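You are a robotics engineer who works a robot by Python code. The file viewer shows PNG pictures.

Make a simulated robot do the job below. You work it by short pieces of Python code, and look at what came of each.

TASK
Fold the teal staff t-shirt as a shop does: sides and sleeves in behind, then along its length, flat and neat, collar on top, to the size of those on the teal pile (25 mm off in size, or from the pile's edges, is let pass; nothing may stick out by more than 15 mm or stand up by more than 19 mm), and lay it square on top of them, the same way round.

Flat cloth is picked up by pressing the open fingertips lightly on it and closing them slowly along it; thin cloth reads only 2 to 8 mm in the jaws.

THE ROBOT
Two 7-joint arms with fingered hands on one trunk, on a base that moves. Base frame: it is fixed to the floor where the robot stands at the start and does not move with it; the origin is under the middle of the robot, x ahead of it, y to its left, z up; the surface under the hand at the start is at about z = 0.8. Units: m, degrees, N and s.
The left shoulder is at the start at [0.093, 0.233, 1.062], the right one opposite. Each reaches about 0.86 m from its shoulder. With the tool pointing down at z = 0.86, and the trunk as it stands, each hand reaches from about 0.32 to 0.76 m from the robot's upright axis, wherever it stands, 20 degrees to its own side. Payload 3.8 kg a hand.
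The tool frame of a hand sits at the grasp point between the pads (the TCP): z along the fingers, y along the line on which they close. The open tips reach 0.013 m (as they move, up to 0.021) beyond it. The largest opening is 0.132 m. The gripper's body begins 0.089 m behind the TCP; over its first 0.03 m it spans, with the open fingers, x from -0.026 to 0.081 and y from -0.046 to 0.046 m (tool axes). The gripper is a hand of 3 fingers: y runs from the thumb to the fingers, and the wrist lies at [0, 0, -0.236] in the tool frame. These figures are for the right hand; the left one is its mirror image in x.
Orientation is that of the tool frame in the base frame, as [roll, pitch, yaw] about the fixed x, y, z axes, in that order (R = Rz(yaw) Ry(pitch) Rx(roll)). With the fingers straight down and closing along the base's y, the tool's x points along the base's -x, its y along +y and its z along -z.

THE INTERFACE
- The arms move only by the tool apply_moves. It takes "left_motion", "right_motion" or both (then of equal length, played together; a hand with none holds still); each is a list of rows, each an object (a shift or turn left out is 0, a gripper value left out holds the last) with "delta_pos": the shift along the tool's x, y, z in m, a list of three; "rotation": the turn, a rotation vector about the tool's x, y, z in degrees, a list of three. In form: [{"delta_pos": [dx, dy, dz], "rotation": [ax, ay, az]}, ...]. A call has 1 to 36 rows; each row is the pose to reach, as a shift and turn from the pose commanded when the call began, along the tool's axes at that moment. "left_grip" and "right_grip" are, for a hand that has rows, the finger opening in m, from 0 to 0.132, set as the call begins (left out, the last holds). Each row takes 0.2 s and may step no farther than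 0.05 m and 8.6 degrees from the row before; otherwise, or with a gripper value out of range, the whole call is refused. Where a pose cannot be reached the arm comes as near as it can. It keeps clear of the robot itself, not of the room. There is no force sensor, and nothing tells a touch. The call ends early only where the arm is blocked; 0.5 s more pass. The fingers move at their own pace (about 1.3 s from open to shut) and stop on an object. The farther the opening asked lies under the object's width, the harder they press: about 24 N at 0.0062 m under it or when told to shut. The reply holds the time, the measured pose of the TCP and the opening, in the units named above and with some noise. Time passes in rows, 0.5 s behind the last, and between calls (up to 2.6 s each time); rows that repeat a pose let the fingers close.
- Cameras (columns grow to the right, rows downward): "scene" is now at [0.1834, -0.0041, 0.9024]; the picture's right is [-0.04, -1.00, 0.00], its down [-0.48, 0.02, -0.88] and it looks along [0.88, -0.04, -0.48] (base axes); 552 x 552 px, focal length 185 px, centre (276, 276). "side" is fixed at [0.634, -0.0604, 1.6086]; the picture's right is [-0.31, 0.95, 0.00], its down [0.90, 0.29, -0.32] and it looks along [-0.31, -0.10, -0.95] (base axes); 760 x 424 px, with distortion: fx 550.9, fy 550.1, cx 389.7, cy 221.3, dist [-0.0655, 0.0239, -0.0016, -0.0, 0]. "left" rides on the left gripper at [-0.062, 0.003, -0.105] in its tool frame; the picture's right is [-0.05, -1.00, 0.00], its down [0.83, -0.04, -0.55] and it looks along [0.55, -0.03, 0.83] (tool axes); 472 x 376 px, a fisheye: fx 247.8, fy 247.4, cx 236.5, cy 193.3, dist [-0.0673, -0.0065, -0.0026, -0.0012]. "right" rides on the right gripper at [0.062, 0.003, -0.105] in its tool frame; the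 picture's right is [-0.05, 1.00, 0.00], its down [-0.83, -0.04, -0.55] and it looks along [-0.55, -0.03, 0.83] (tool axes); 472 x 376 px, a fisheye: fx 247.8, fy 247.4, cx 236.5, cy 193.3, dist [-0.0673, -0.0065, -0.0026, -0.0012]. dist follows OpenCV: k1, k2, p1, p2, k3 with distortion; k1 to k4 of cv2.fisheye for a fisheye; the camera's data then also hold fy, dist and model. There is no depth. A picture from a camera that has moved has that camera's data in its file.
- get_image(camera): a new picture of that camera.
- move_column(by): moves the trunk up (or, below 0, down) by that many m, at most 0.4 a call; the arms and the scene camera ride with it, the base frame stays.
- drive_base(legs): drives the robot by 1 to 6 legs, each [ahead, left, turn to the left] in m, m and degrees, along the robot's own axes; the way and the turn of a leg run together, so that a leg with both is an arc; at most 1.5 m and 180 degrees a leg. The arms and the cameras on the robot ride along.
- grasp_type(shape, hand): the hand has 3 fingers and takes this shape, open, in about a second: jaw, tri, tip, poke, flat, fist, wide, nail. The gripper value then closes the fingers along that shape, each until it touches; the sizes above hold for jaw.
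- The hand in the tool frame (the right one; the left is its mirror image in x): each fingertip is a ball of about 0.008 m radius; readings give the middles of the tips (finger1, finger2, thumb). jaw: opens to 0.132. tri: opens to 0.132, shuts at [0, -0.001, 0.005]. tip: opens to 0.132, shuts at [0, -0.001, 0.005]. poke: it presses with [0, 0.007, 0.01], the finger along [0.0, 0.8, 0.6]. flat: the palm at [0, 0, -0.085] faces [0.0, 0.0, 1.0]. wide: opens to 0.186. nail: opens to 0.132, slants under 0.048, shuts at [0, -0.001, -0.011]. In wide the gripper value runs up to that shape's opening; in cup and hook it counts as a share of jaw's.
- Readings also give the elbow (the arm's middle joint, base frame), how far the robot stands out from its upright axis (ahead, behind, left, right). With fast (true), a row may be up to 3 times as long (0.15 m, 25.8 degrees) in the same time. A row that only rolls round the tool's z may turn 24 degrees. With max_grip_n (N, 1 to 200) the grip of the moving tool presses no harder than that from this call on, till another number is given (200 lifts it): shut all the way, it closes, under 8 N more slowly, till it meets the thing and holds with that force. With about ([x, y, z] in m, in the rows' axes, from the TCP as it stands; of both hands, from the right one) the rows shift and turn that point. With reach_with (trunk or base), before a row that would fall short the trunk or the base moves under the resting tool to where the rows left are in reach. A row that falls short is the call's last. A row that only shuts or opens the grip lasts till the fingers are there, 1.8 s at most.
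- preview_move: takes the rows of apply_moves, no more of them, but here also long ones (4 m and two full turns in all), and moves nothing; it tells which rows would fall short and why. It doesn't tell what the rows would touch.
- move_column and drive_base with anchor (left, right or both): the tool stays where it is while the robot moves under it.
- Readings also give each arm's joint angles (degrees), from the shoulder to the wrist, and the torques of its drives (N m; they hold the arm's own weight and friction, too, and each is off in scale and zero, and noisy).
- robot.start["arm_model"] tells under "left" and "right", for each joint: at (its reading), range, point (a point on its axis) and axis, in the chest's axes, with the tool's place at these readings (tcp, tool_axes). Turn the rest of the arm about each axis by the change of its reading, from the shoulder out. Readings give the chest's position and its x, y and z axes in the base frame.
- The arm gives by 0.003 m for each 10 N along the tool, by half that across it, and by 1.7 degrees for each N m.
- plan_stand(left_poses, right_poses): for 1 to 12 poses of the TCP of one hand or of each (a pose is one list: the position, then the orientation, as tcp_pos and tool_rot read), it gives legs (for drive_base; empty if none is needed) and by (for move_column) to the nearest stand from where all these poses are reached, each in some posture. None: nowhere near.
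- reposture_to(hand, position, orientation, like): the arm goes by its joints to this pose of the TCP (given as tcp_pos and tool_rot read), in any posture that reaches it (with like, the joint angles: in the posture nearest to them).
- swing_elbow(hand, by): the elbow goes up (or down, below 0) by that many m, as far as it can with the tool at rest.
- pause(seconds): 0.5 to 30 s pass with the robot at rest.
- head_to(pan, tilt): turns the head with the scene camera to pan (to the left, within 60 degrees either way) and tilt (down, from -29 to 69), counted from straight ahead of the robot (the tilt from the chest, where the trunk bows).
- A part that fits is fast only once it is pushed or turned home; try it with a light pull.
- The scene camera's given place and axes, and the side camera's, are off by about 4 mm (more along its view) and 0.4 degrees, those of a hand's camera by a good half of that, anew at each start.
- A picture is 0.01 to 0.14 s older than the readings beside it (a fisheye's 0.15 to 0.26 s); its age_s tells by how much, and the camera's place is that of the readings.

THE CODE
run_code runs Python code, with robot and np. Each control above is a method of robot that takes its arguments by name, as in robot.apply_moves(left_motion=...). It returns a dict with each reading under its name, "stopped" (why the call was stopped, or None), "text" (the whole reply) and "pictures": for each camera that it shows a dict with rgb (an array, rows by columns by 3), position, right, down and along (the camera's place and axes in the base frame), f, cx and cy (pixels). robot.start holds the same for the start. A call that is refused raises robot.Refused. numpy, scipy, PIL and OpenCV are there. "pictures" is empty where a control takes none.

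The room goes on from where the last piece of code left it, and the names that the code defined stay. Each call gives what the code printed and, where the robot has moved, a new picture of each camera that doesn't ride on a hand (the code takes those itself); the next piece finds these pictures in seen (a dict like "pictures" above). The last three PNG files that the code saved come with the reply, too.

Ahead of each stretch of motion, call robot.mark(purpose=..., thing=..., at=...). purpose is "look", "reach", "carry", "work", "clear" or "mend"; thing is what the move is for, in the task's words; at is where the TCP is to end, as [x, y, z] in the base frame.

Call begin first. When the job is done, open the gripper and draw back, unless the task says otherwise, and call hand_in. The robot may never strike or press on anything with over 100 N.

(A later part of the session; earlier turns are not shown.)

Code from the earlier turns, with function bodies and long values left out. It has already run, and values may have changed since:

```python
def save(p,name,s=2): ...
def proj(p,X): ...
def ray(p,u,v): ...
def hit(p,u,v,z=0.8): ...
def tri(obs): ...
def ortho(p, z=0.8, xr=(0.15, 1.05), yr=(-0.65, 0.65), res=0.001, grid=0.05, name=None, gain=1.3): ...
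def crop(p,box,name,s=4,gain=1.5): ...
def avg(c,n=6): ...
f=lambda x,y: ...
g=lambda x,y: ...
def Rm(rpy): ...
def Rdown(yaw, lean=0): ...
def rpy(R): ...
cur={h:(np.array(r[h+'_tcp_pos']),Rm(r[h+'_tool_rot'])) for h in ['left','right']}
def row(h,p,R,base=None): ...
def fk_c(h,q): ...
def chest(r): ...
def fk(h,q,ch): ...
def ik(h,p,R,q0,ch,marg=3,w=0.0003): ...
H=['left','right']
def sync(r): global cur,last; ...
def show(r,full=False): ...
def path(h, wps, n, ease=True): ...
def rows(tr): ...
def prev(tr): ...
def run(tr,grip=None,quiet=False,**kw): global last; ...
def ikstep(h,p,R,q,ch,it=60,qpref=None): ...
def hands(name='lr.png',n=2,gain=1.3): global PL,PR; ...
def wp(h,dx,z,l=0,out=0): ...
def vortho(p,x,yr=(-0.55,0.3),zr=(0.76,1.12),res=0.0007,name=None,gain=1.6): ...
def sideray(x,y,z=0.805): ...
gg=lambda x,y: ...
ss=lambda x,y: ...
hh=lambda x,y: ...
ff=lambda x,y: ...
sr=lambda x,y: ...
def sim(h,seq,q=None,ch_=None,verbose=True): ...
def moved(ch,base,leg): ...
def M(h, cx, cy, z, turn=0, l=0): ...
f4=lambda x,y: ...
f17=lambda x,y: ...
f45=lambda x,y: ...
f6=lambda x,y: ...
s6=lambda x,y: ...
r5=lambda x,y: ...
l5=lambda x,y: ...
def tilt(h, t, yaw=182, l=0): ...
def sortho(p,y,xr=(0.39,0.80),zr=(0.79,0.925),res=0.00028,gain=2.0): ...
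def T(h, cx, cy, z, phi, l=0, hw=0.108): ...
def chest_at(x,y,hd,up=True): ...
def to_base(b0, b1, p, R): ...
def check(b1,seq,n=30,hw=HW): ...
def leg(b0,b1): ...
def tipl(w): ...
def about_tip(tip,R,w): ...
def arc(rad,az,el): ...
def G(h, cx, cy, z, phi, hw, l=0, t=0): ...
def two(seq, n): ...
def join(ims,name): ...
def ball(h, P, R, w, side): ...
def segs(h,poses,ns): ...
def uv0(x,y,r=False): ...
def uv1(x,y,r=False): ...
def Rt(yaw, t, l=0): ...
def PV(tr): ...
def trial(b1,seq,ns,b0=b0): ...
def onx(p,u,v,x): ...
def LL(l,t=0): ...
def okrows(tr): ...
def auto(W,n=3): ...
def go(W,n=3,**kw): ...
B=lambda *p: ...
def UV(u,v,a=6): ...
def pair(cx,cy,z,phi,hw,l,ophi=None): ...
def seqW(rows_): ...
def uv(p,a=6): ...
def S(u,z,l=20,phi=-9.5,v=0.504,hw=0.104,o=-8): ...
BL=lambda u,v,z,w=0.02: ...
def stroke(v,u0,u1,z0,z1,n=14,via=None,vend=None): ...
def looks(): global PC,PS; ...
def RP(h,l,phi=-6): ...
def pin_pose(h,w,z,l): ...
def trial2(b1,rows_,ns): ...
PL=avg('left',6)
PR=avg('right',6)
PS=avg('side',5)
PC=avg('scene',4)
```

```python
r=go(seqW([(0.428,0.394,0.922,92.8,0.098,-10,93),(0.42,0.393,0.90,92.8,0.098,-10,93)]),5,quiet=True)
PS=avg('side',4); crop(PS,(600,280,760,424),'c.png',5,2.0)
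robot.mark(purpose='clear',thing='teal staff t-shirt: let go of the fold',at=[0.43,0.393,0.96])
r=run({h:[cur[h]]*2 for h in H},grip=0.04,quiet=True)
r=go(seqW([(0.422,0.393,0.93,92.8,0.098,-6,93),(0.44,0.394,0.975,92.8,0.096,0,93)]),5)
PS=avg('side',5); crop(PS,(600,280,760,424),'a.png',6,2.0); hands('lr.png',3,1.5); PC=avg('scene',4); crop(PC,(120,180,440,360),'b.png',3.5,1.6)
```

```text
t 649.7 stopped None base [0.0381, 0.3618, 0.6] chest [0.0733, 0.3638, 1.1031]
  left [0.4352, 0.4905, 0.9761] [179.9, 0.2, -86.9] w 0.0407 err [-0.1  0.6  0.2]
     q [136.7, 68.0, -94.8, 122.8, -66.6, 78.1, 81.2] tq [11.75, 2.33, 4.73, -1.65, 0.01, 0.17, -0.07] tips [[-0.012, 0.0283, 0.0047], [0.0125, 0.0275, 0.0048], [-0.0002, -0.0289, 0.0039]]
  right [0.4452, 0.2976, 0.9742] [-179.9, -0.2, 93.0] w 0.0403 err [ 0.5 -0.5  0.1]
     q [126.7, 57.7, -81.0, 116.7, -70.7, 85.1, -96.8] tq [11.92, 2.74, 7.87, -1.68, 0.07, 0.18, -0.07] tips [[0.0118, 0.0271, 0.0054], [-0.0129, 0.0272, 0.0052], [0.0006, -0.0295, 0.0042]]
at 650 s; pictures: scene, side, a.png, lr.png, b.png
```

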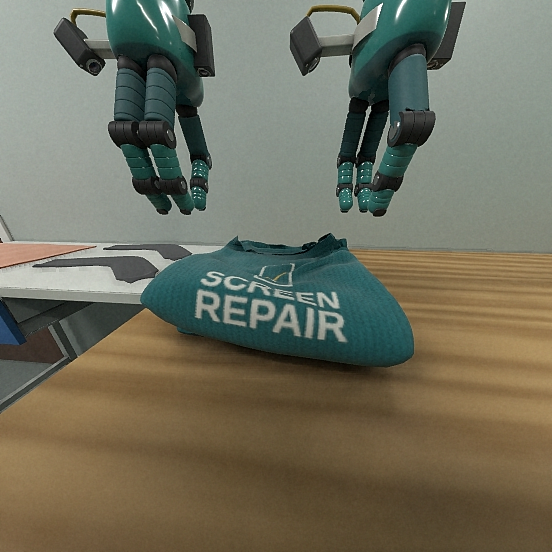

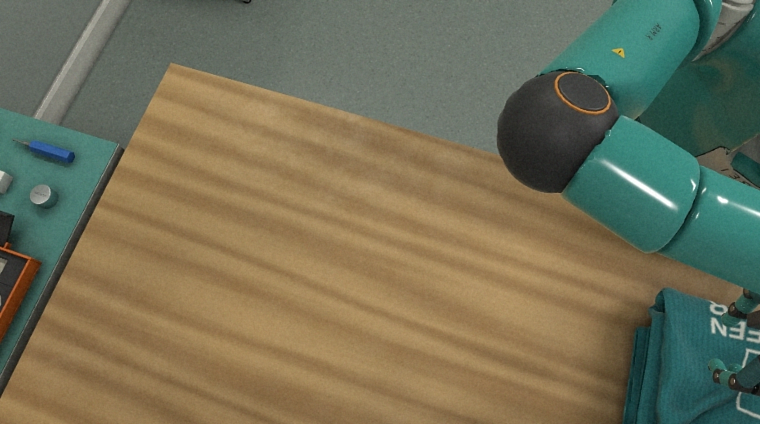

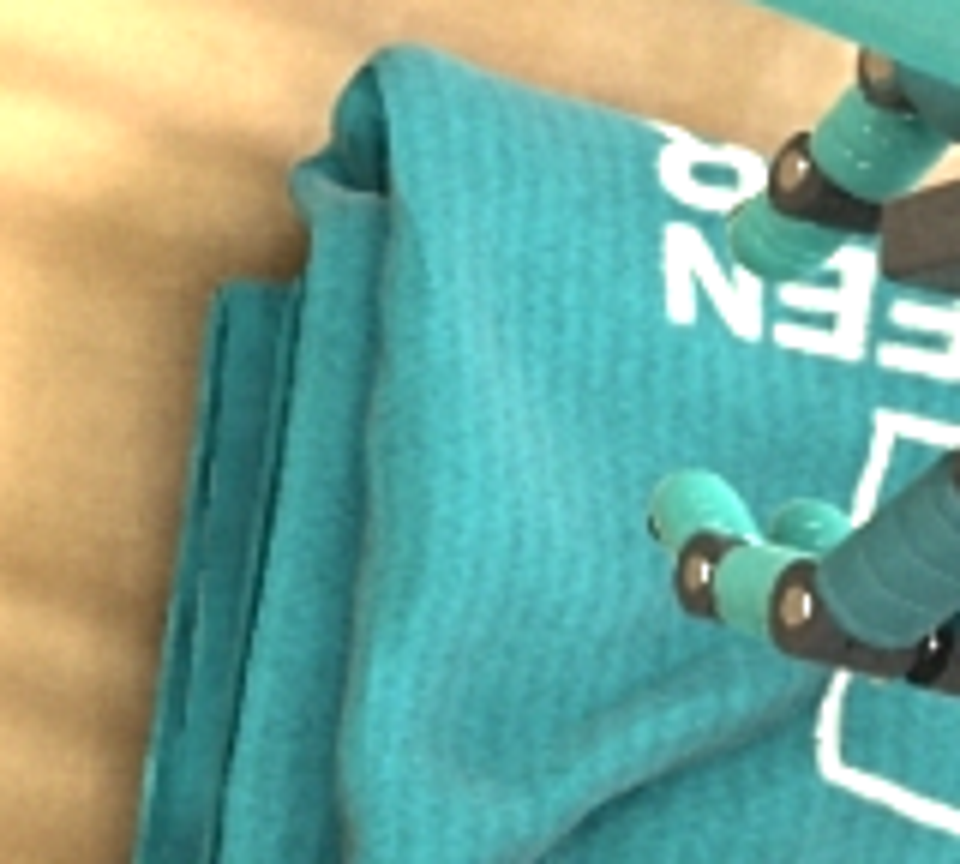

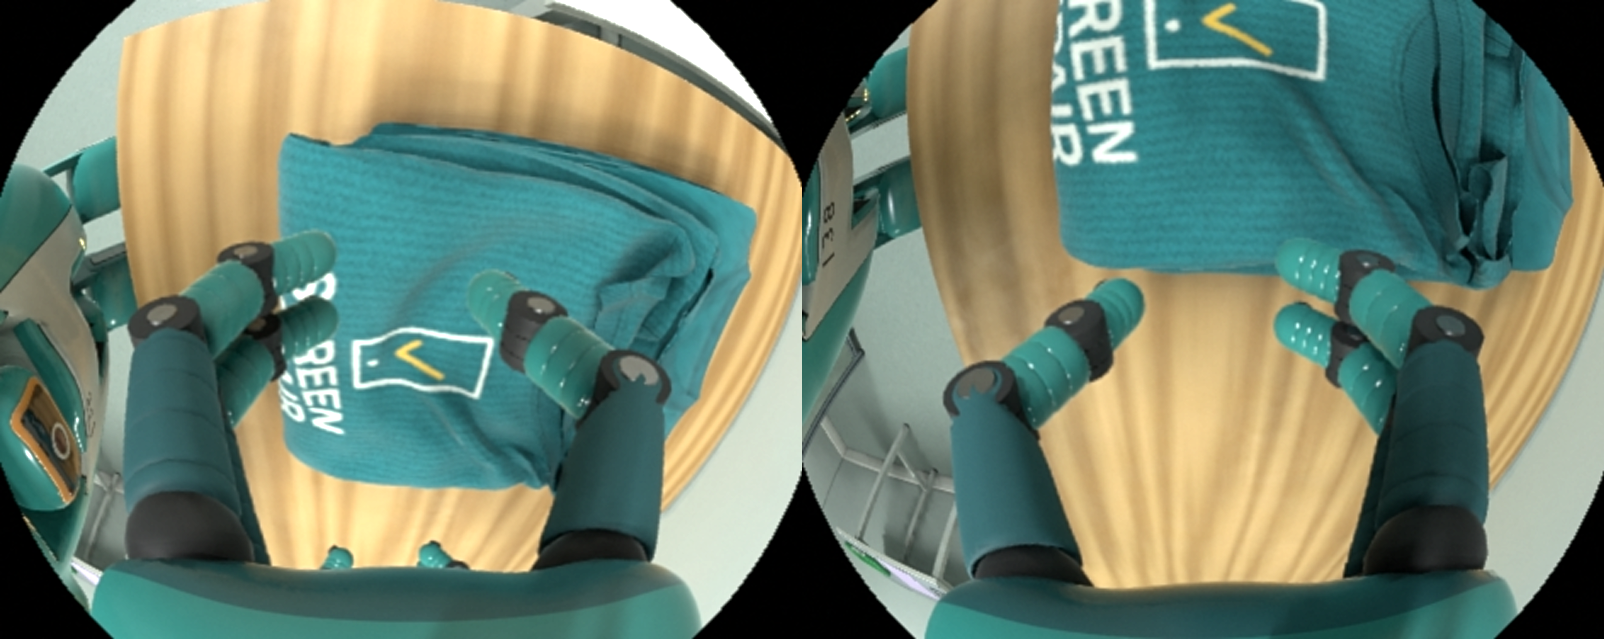

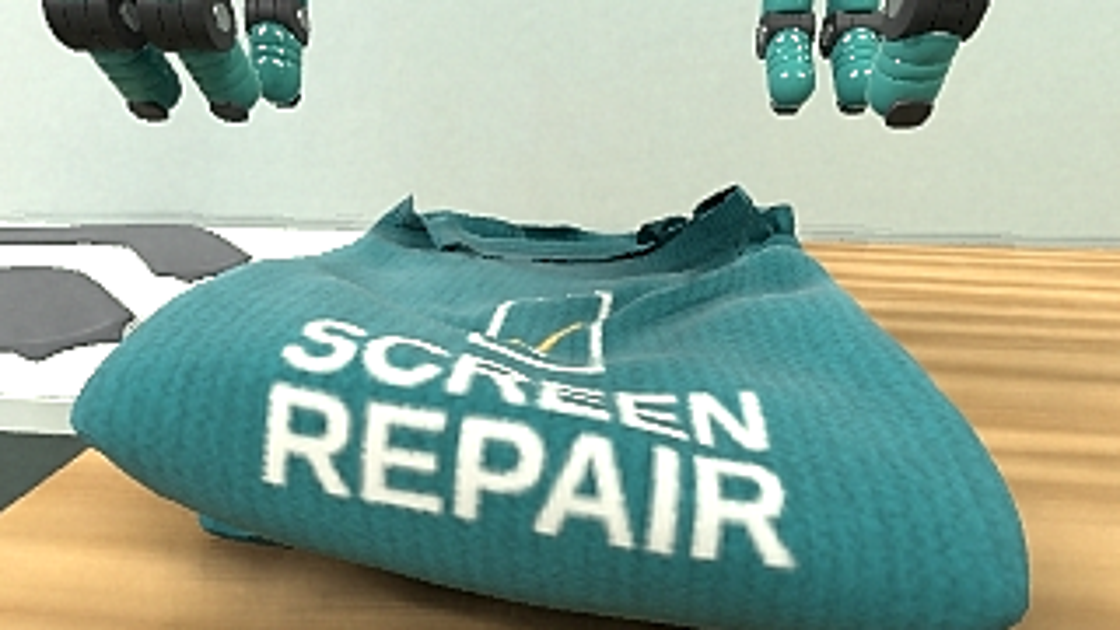

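```python
robot.mark(purpose='reach',thing='teal staff t-shirt: hem corners of the under half',at=[0.645,0.40,0.885])
r=go(seqW([(0.55,0.397,0.975,93,0.094,0,93),(0.635,0.40,0.955,93,0.092,0,93)]),7)
hands('lr.png',5,1.5)
o1=ortho(PL,0.88,(0.52,0.76),(0.24,0.56),0.0004,0.02,None,1.6); o2=ortho(PR,0.88,(0.52,0.76),(0.24,0.46),0.0004,0.02,None,1.6); join([o1,o2],'o.png')
```

```text
t 652.2 stopped None base [0.0381, 0.3618, 0.6] chest [0.0738, 0.3636, 1.1022]
  left [0.6302, 0.4923, 0.9553] [179.8, -0.1, -87.0] w 0.0408 err [ 0.   0.4 -0.6]
     q [127.5, 50.1, -96.3, 74.4, -67.8, 83.4, 50.5] tq [17.7, 4.84, 4.52, -1.18, -0.04, 0.1, -0.02] tips [[-0.012, 0.0283, 0.0047], [0.0125, 0.0275, 0.0048], [-0.0002, -0.0289, 0.0039]]
  right [0.6398, 0.3079, 0.954] [179.9, -0.2, 93.1] w 0.0401 err [-0.  -0.2 -0.1]
     q [122.2, 40.1, -84.0, 66.1, -75.8, 89.8, -130.6] tq [15.3, 5.16, 7.09, -1.08, -0.03, 0.02, -0.02] tips [[0.0118, 0.0271, 0.0054], [-0.0129, 0.0272, 0.0052], [0.0006, -0.0295, 0.0042]]
at 652 s; pictures: scene, side, lr.png, o.png
```

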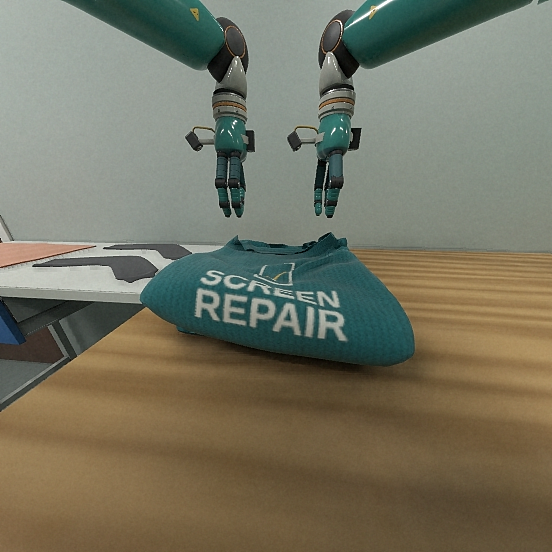

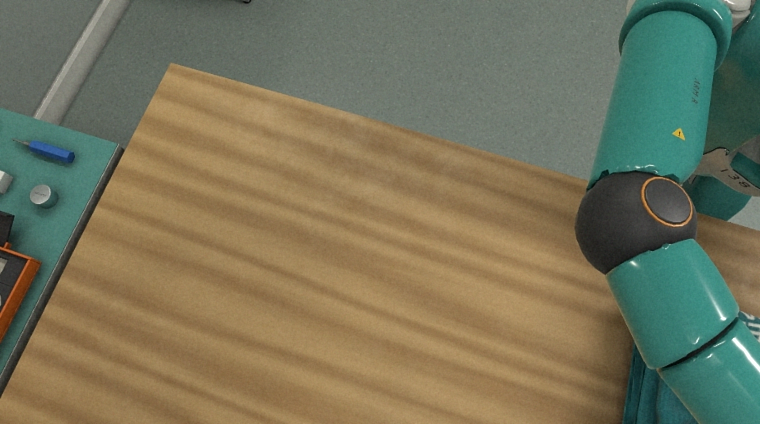

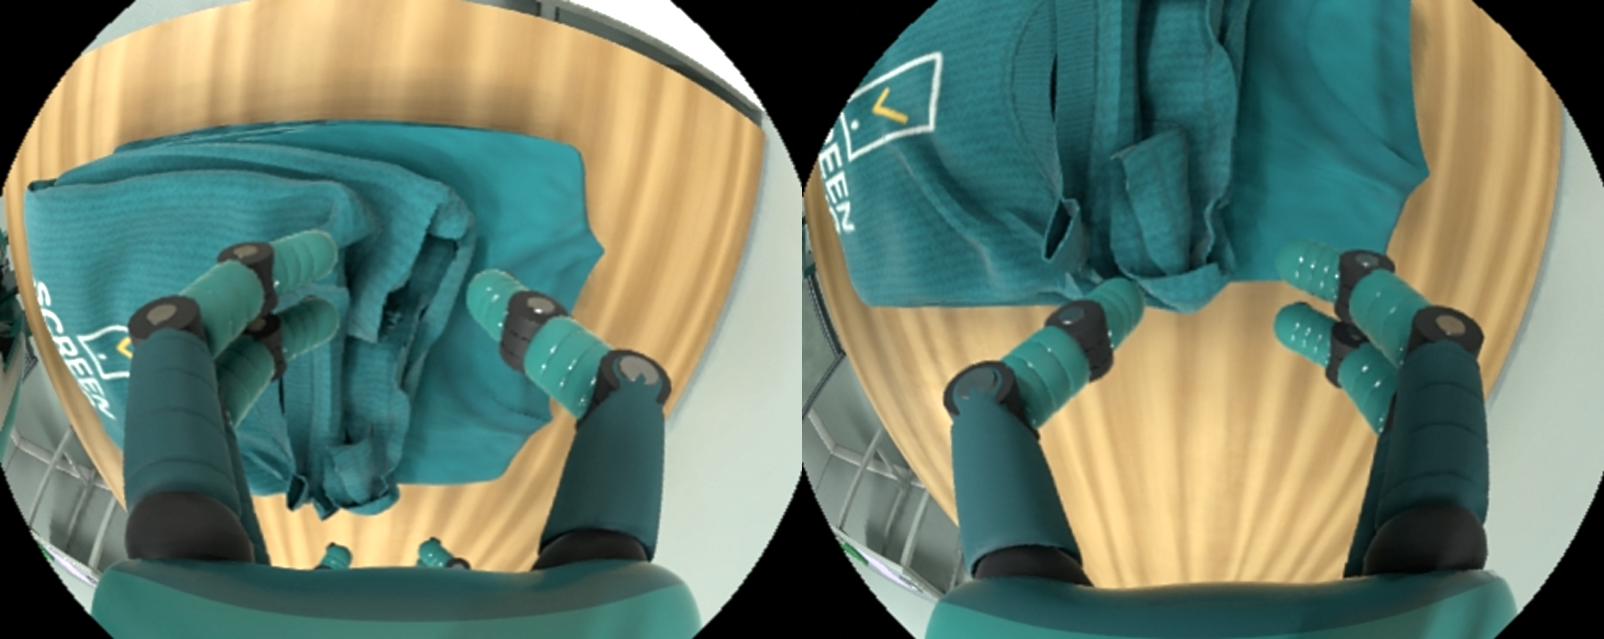

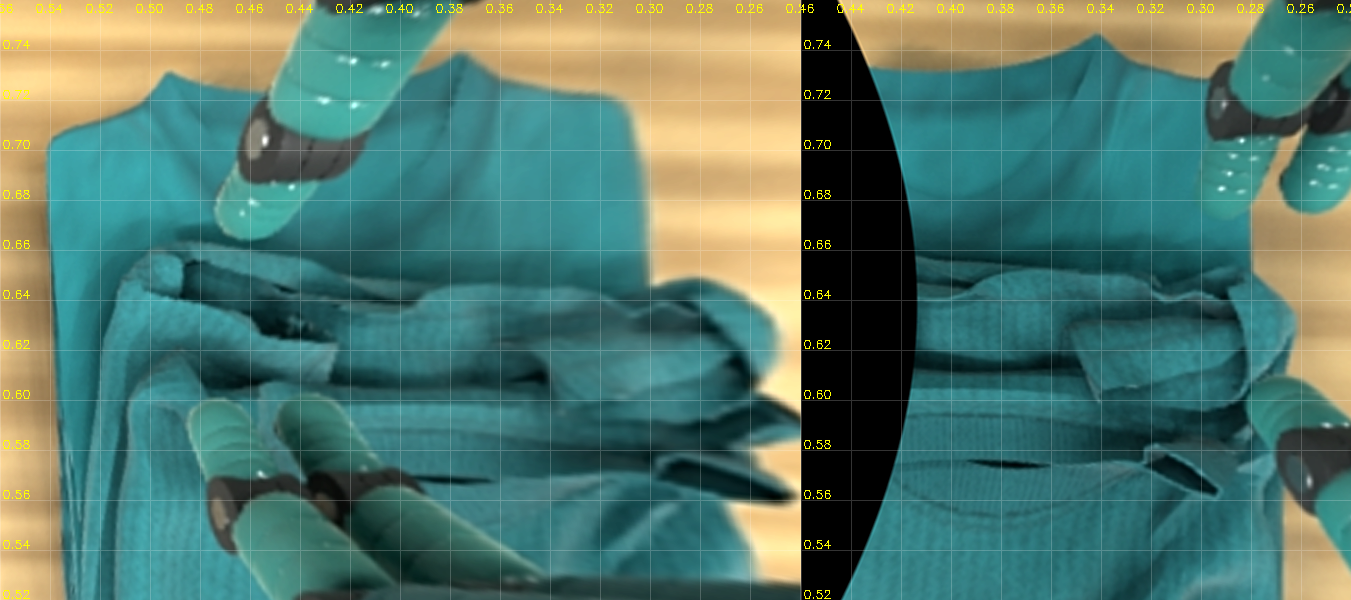

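```python
robot.mark(purpose='work',thing='teal staff t-shirt: smooth the hem flat',at=[0.635,0.39,0.872])
NEAR={'left':1,'right':-1}   # which jaw is nearer to the robot
ex=np.array([np.cos(np.radians(3)),np.sin(np.radians(3))])
def nearpose(h,xy,z,w,l=0): return ball(h,(*xy,z),RP(h,l,93),w,NEAR[h])
pn={'left':np.array([0.570,0.474]),'right':np.array([0.566,0.303])}
W={h:[nearpose(h,pn[h]+[0.003,0],0.925,0.03),nearpose(h,pn[h],0.89,0.03),nearpose(h,pn[h],0.869,0.03)] for h in H}
r=go(W,8,grip=0.03,max_grip_n=9)
hands('lr.png',3,1.5)
```

```text
t 654.3 stopped None base [0.038, 0.3618, 0.6] chest [0.0718, 0.3634, 1.1032]
  left [0.5925, 0.4749, 0.8802] [179.8, -0.2, -86.9] w 0.0317 err [-1.  -0.3  4.5]
     q [122.1, 50.6, -98.3, 86.4, -73.1, 74.0, 60.2] tq [11.72, 3.21, 2.69, -0.84, -0.16, -0.32, -0.05] tips [[-0.0115, 0.0221, 0.0053], [0.0117, 0.0222, 0.0045], [-0.0002, -0.0243, 0.0031]]
  right [0.5896, 0.3036, 0.8795] [179.7, -0.3, 93.0] w 0.0305 err [ 0.1 -0.6  5.6]
     q [116.1, 45.3, -86.9, 84.5, -80.3, 80.5, -119.4] tq [10.25, 2.27, 4.51, -0.29, 0.3, -0.39, -0.03] tips [[0.0123, 0.0227, 0.0058], [-0.0119, 0.0231, 0.0046], [0.0005, -0.0243, 0.0049]]
at 654 s; pictures: scene, side, lr.png
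```

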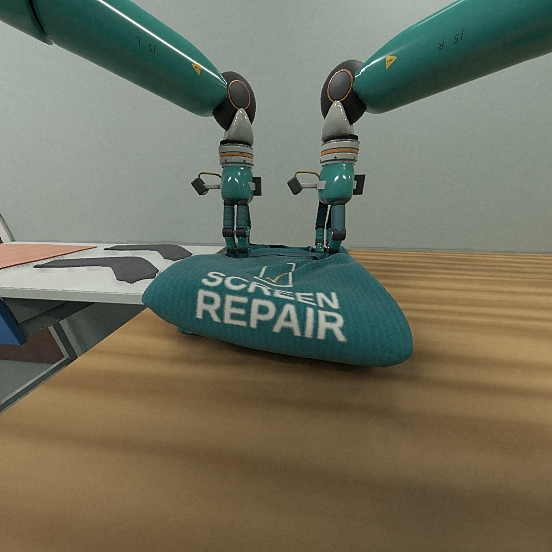

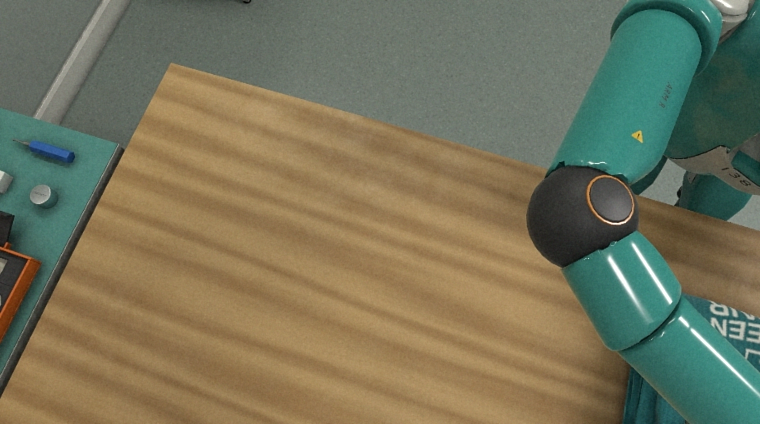

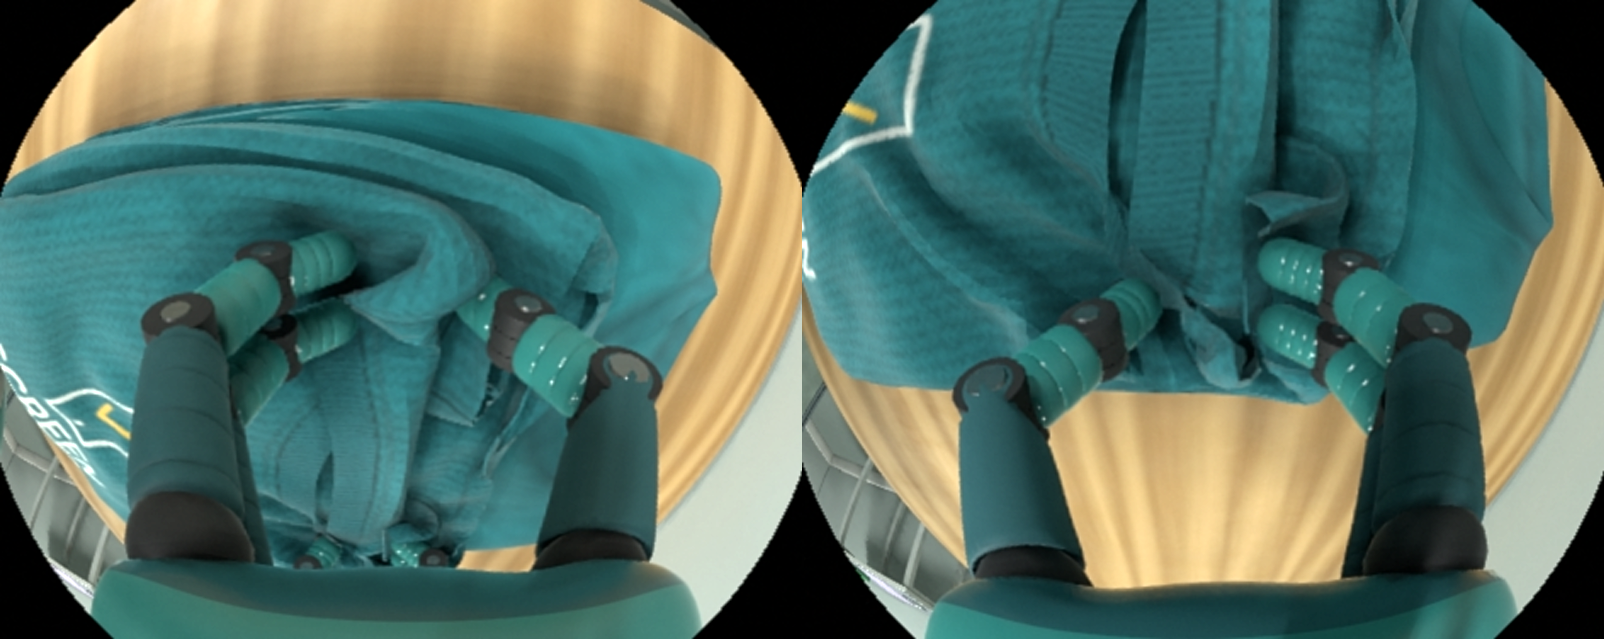

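```python
zp={'left':0.8727,'right':0.8737}
r=run({h:path(h,[nearpose(h,pn[h],zp[h],0.03)],1) for h in H},quiet=True)
for w,l in ((0.06,-1),(0.09,-2),(0.118,-2)):
    r=run({h:path(h,[nearpose(h,pn[h],zp[h],w,l)],2,ease=False) for h in H},grip=w,quiet=w<0.1)
hands('lr.png',3,1.5)
```

```text
t 657.6 stopped None base [0.0381, 0.3618, 0.6] chest [0.0731, 0.3636, 1.1031]
  left [0.6377, 0.4772, 0.8777] [177.8, -0.1, -86.8] w 0.1231 err [ 0.2 -0.3  0.7]
     q [119.9, 44.4, -96.8, 69.7, -70.3, 78.5, 49.9] tq [16.23, 4.86, 3.63, -0.11, 0.07, 0.12, -0.03] tips [[-0.0122, 0.0744, 0.0038], [0.0127, 0.0738, 0.0037], [0.0003, -0.0682, 0.0042]]
  right [0.634, 0.3066, 0.8764] [-178.0, -0.3, 93.0] w 0.1193 err [0.5 0.1 0.2]
     q [115.4, 38.5, -86.2, 67.1, -78.1, 83.9, -130.1] tq [15.73, 4.51, 7.36, -0.85, 0.01, 0.11, -0.02] tips [[0.0116, 0.0658, 0.0048], [-0.0113, 0.0675, 0.005], [0.0002, -0.0748, 0.0017]]
at 658 s; pictures: scene, side, lr.png
```

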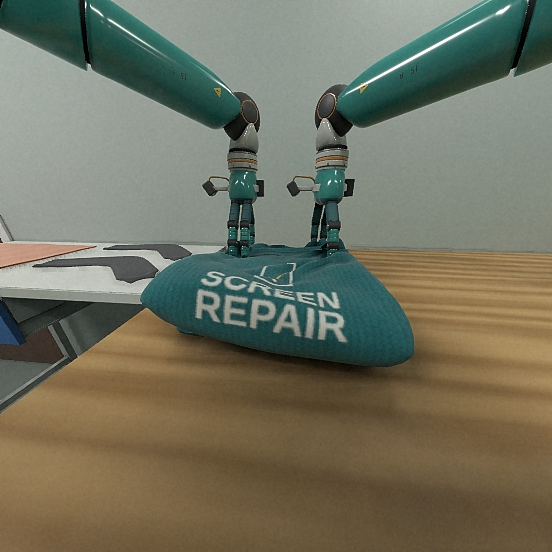

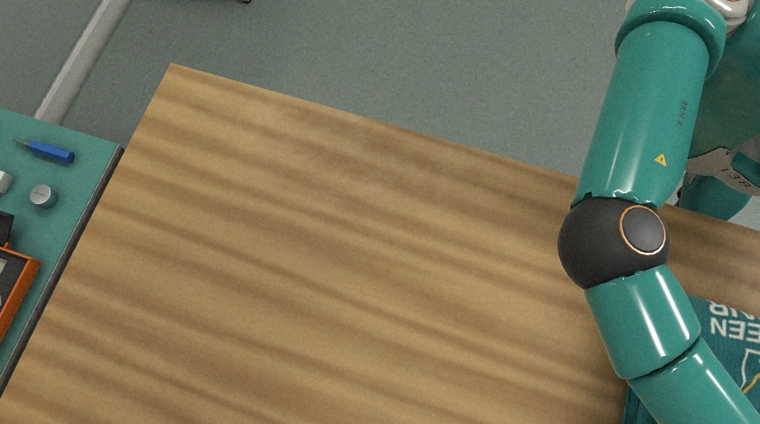

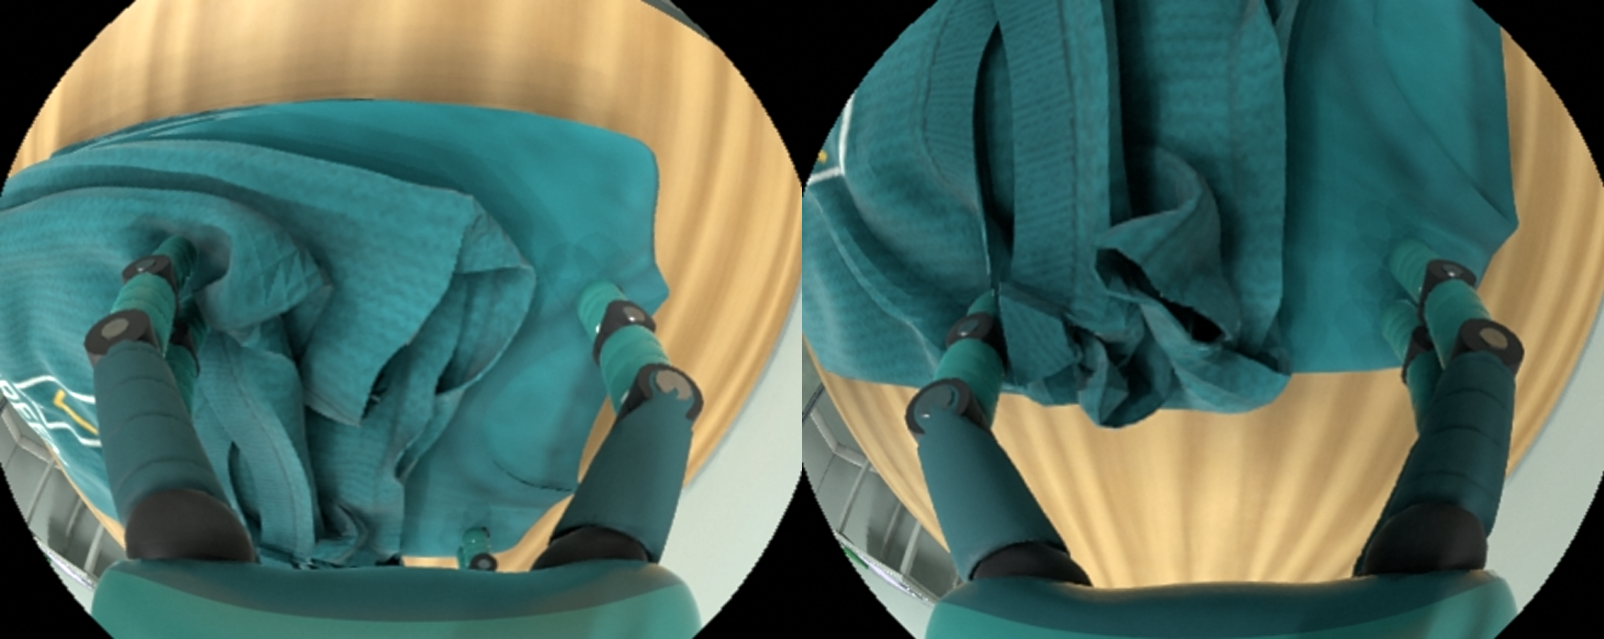

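```python
PL=avg('left',6); PR=avg('right',6)
o1=ortho(PL,0.872,(0.54,0.74),(0.38,0.56),0.0003,0.01,None,1.8); o2=ortho(PR,0.872,(0.54,0.74),(0.23,0.41),0.0003,0.01,None,1.8); join([o1,o2],'o.png')
crop(PR,(90,20,320,265),'b.png',4.5,1.9); crop(PL,(100,90,330,335),'a.png',4.5,1.7)
```

```text
at 658 s; pictures: o.png, b.png, a.png
```

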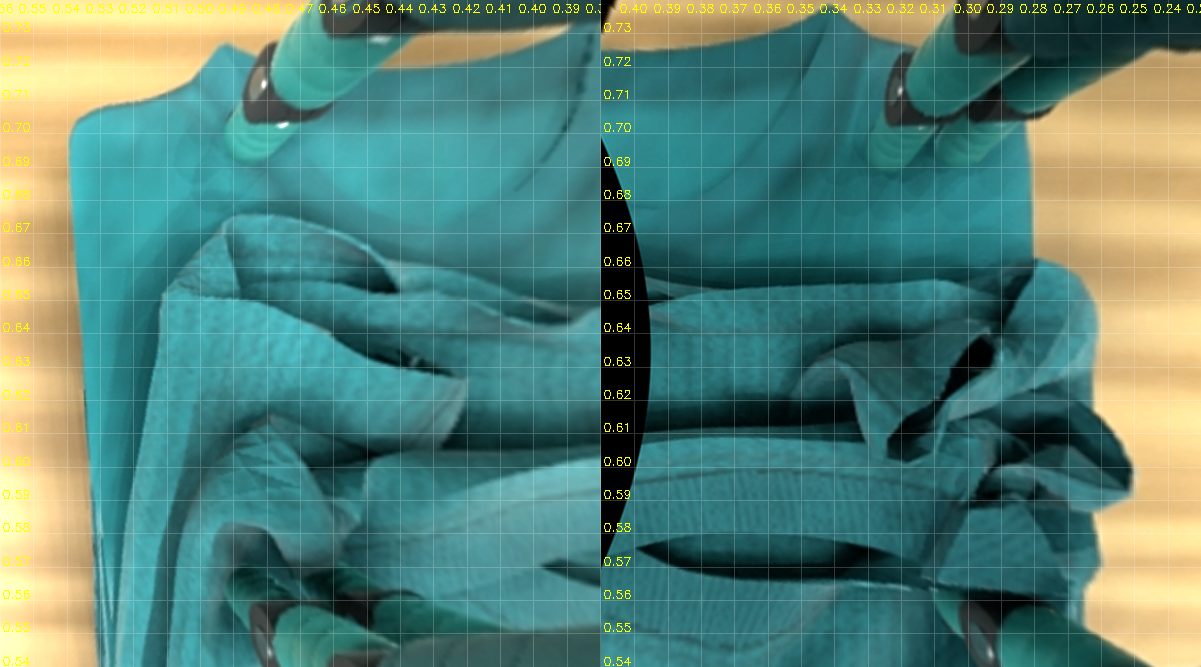

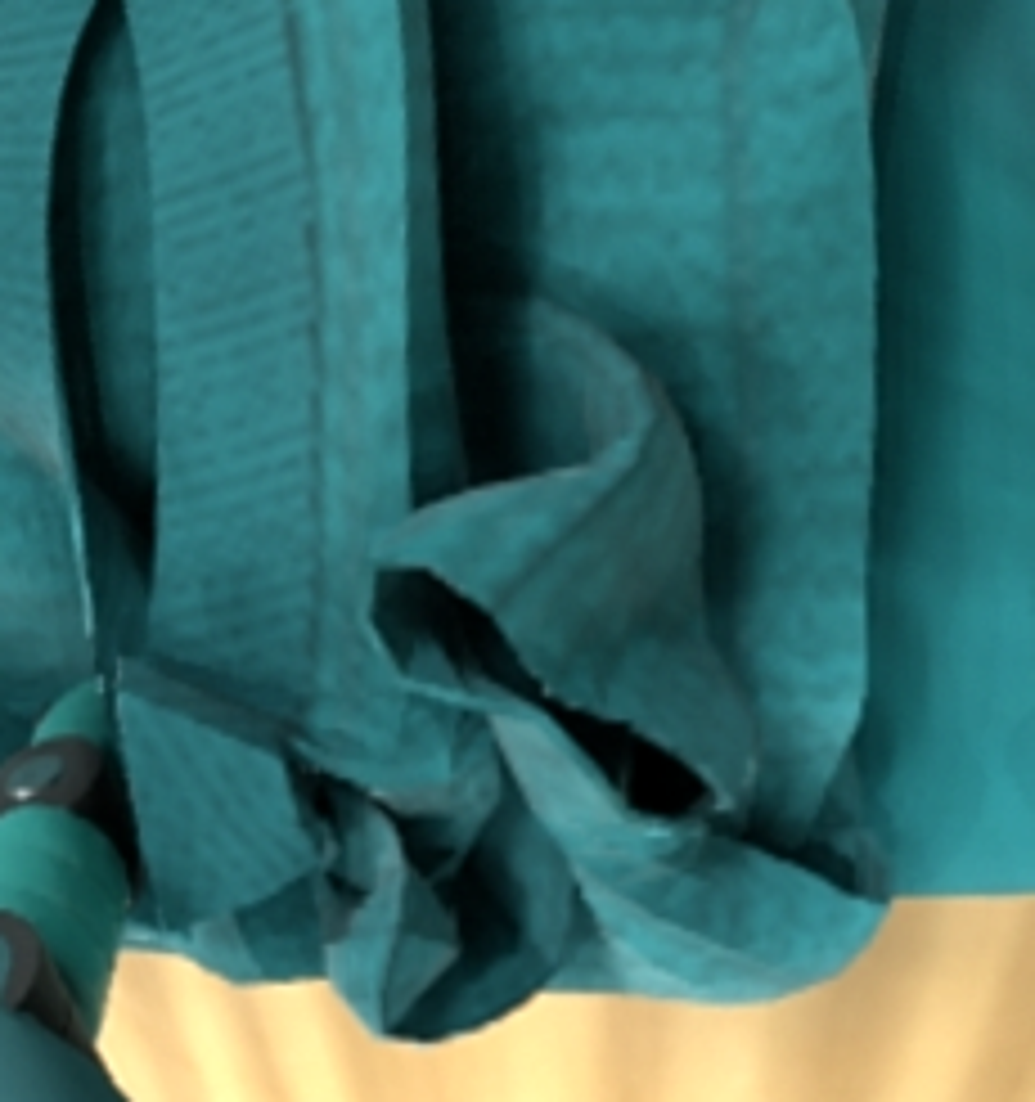

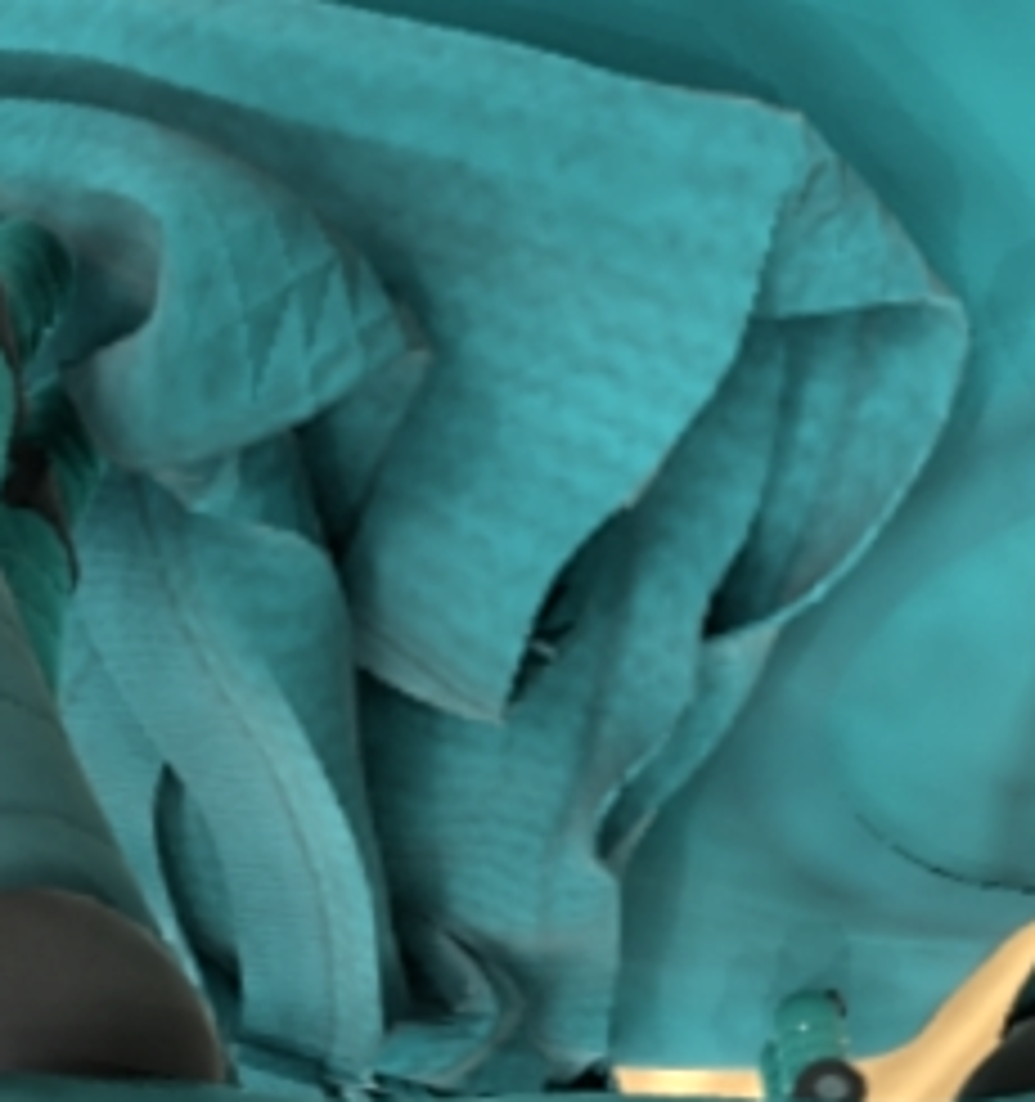

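```python
def farpose(h,xy,z,w,l=0): return ball(h,(*xy,z),RP(h,l,93),w,-NEAR[h])
# up, narrowing on the way
up={h:(cur[h][0]+[0,0,0.04],cur[h][1]) for h in H}
r=go({h:[up[h]] for h in H},3,quiet=True)
W={'left':[farpose('left',(0.645,0.482),0.915,0.05,-5),farpose('left',(0.638,0.483),0.90,0.05,-5)],
   'right':[farpose('right',(0.60,0.314),0.93,0.05,-5),farpose('right',(0.582,0.314),0.915,0.05,-5),farpose('right',(0.582,0.314),0.89,0.05,-5)]}
r=go(W,7,grip=0.05,quiet=True)
W={'left':[farpose('left',(0.638,0.483),0.88,0.05,-5)],
   'right':[farpose('right',(0.61,0.316),0.882,0.05,-5),farpose('right',(0.652,0.318),0.877,0.05,-5)]}
r=go(W,6)
hands('lr.png',3,1.6)
```

```text
t 662.9 stopped None base [0.0381, 0.3618, 0.6] chest [0.0732, 0.3636, 1.1031]
  left [0.6055, 0.481, 0.8893] [174.9, -0.1, -87.0] w 0.0496 err [ 0.4 -0.3 -0.3]
     q [121.6, 48.1, -97.3, 77.0, -67.8, 79.7, 52.8] tq [17.34, 5.23, 4.77, -0.9, 0.05, 0.16, -0.03] tips [[-0.0117, 0.0329, 0.0042], [0.0126, 0.0335, 0.0055], [0.0, -0.0339, 0.0042]]
  right [0.6184, 0.3164, 0.8841] [-175.1, 0.0, 93.0] w 0.0502 err [-0.7  0.1 -0.7]
     q [116.1, 37.3, -85.5, 66.8, -76.1, 86.9, -129.1] tq [15.86, 5.26, 7.42, -0.93, 0.05, 0.05, 0.02] tips [[0.012, 0.0336, 0.005], [-0.0118, 0.0333, 0.0061], [-0.0002, -0.0348, 0.0048]]
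at 663 s; pictures: scene, side, lr.png
```

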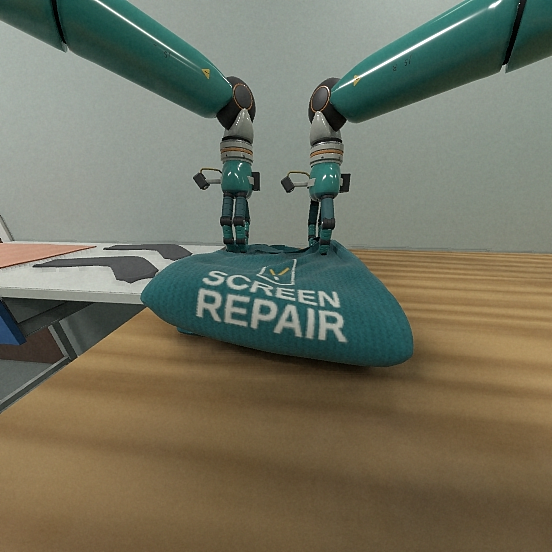

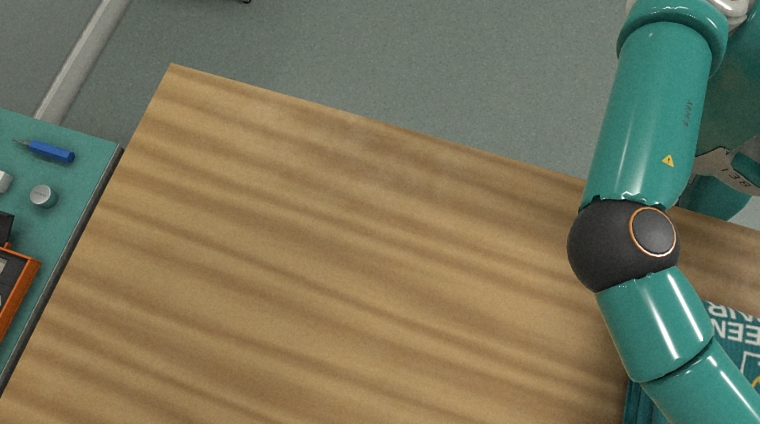

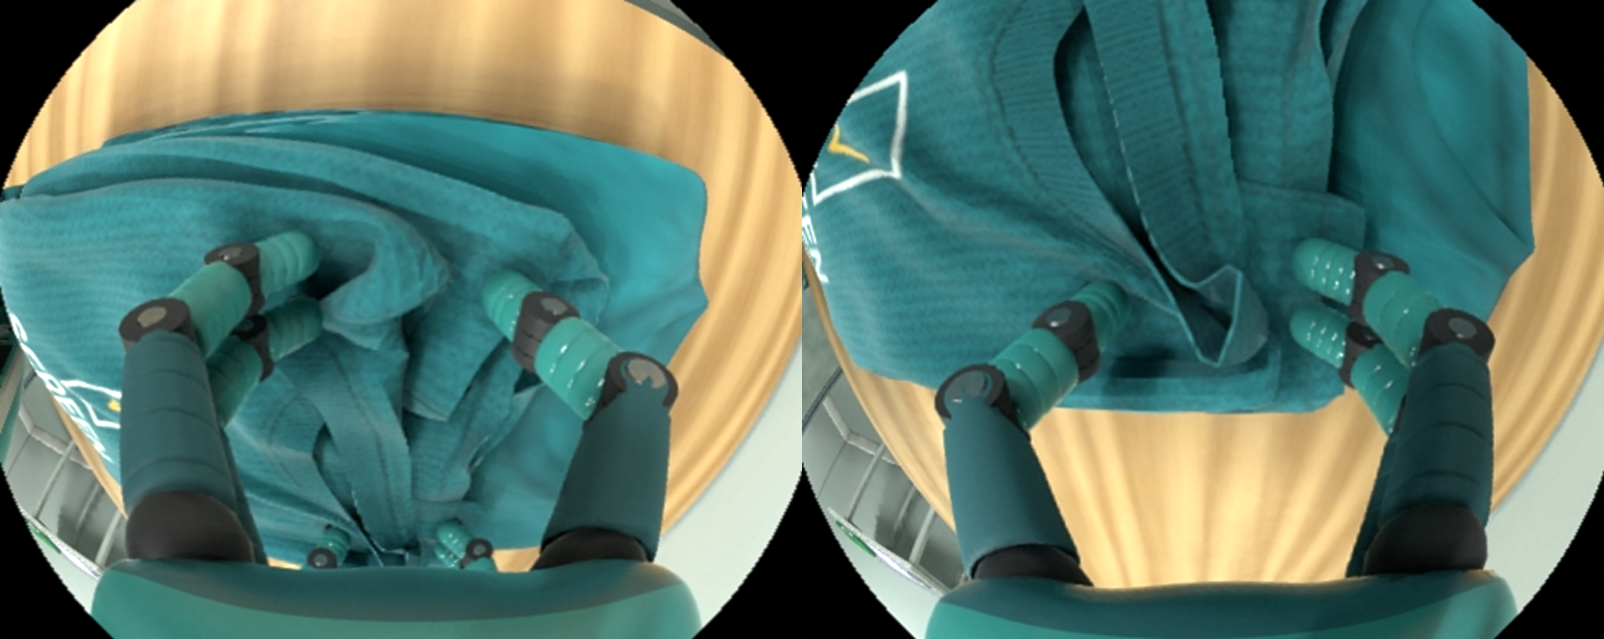

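```python
robot.mark(purpose='carry',thing='teal staff t-shirt: slide it square onto the pile',at=[0.665,0.415,0.876])
fp={'left':np.array([0.638,0.483]),'right':np.array([0.649,0.318])}; lf={'left':-7,'right':-4}
r=go({h:[farpose(h,fp[h],0.866,0.05,lf[h])] for h in H},3)
hands('lr.png',3,1.6)
```

```text
t 664.1 stopped None base [0.0381, 0.3618, 0.6] chest [0.0719, 0.3635, 1.1033]
  left [0.6062, 0.4805, 0.8812] [173.3, -0.2, -86.7] w 0.0498 err [ 0.8 -0.8  4.5]
     q [120.3, 46.8, -97.1, 74.3, -66.9, 80.4, 51.4] tq [12.04, 3.43, 2.49, 0.47, 0.43, 0.22, -0.06] tips [[-0.0117, 0.0329, 0.0042], [0.0126, 0.0335, 0.0055], [-0.0005, -0.0329, 0.004]]
  right [0.6172, 0.3163, 0.8772] [-176.6, 0.0, 92.9] w 0.0503 err [1.2 0.  4. ]
     q [115.5, 38.1, -85.7, 69.2, -77.5, 85.0, -127.6] tq [11.28, 3.36, 3.85, -0.08, 0.45, 0.28, 0.01] tips [[0.012, 0.0336, 0.005], [-0.012, 0.033, 0.0052], [-0.0002, -0.0348, 0.0048]]
at 664 s; pictures: scene, side, lr.png
```

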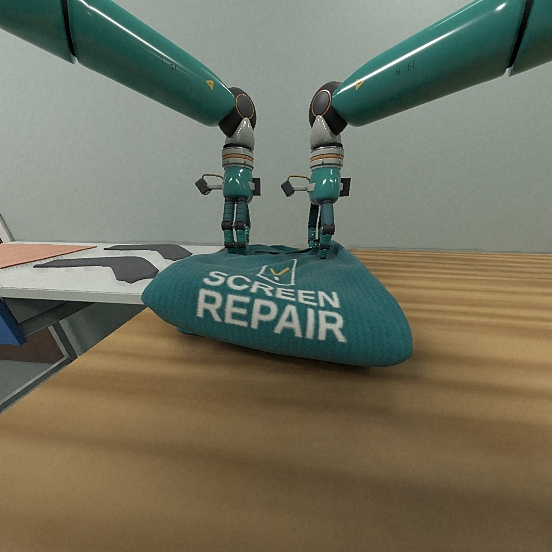

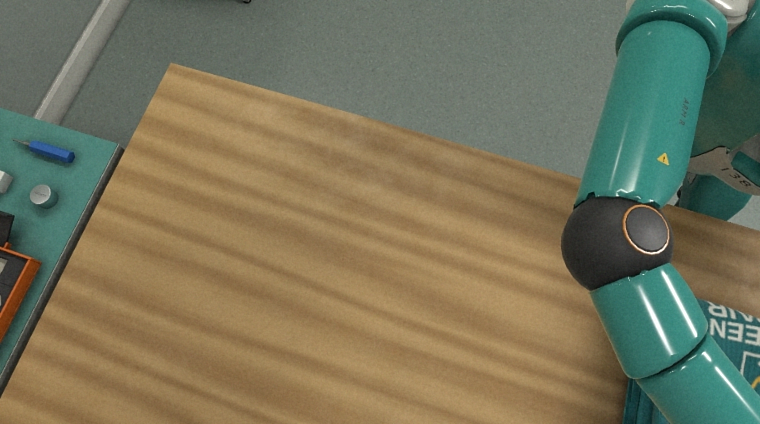

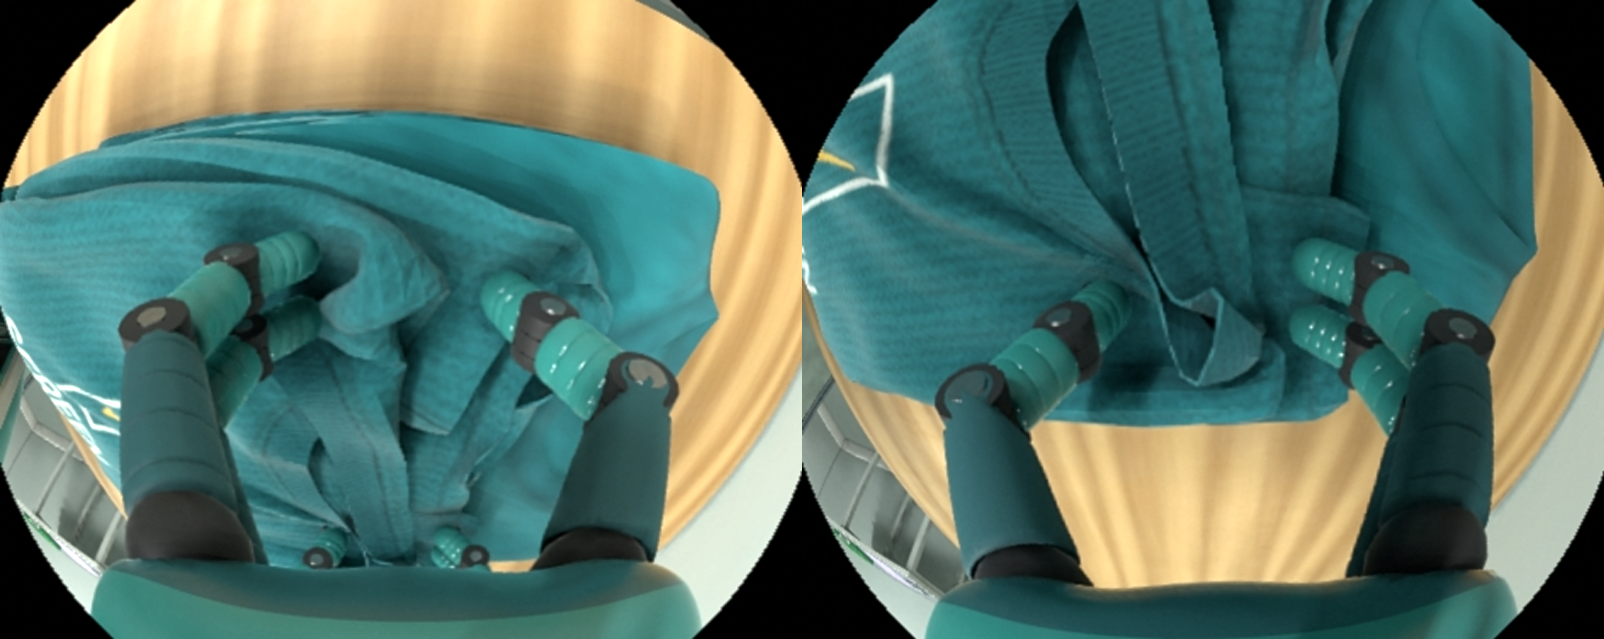

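```python
zf={'left':0.8686,'right':0.8682}
d=np.array([0.03,0.009])
tr={h:segs(h,[farpose(h,fp[h],zf[h],0.05,lf[h]),farpose(h,fp[h]+d,zf[h],0.05,lf[h])],[1,5]) for h in H}
r=run(tr)
hands('lr.png',3,1.6); PC=avg('scene',4); crop(PC,(120,210,440,380),'b.png',3.5,1.6)
```

```text
t 666.0 stopped None base [0.0381, 0.3618, 0.6] chest [0.0726, 0.3633, 1.1031]
  left [0.6347, 0.49, 0.8803] [172.6, -0.1, -86.8] w 0.0522 err [-0.7 -0.3  1. ]
     q [119.0, 43.2, -96.6, 63.6, -66.2, 83.5, 44.5] tq [17.33, 5.36, 3.84, -0.84, -0.29, -0.09, -0.02] tips [[-0.0121, 0.0338, 0.0039], [0.0116, 0.0341, 0.0051], [0.0003, -0.0365, 0.0055]]
  right [0.6446, 0.3248, 0.8762] [-175.8, 0.0, 93.1] w 0.051 err [-1.4 -0.5  0.8]
     q [115.6, 32.0, -85.4, 56.0, -77.0, 87.2, -134.7] tq [15.14, 4.29, 5.95, -1.06, -0.26, -0.57, -0.01] tips [[0.0119, 0.0319, 0.0051], [-0.0117, 0.0317, 0.0053], [0.0005, -0.0355, 0.0041]]
at 667 s; pictures: scene, side, lr.png, b.png
```

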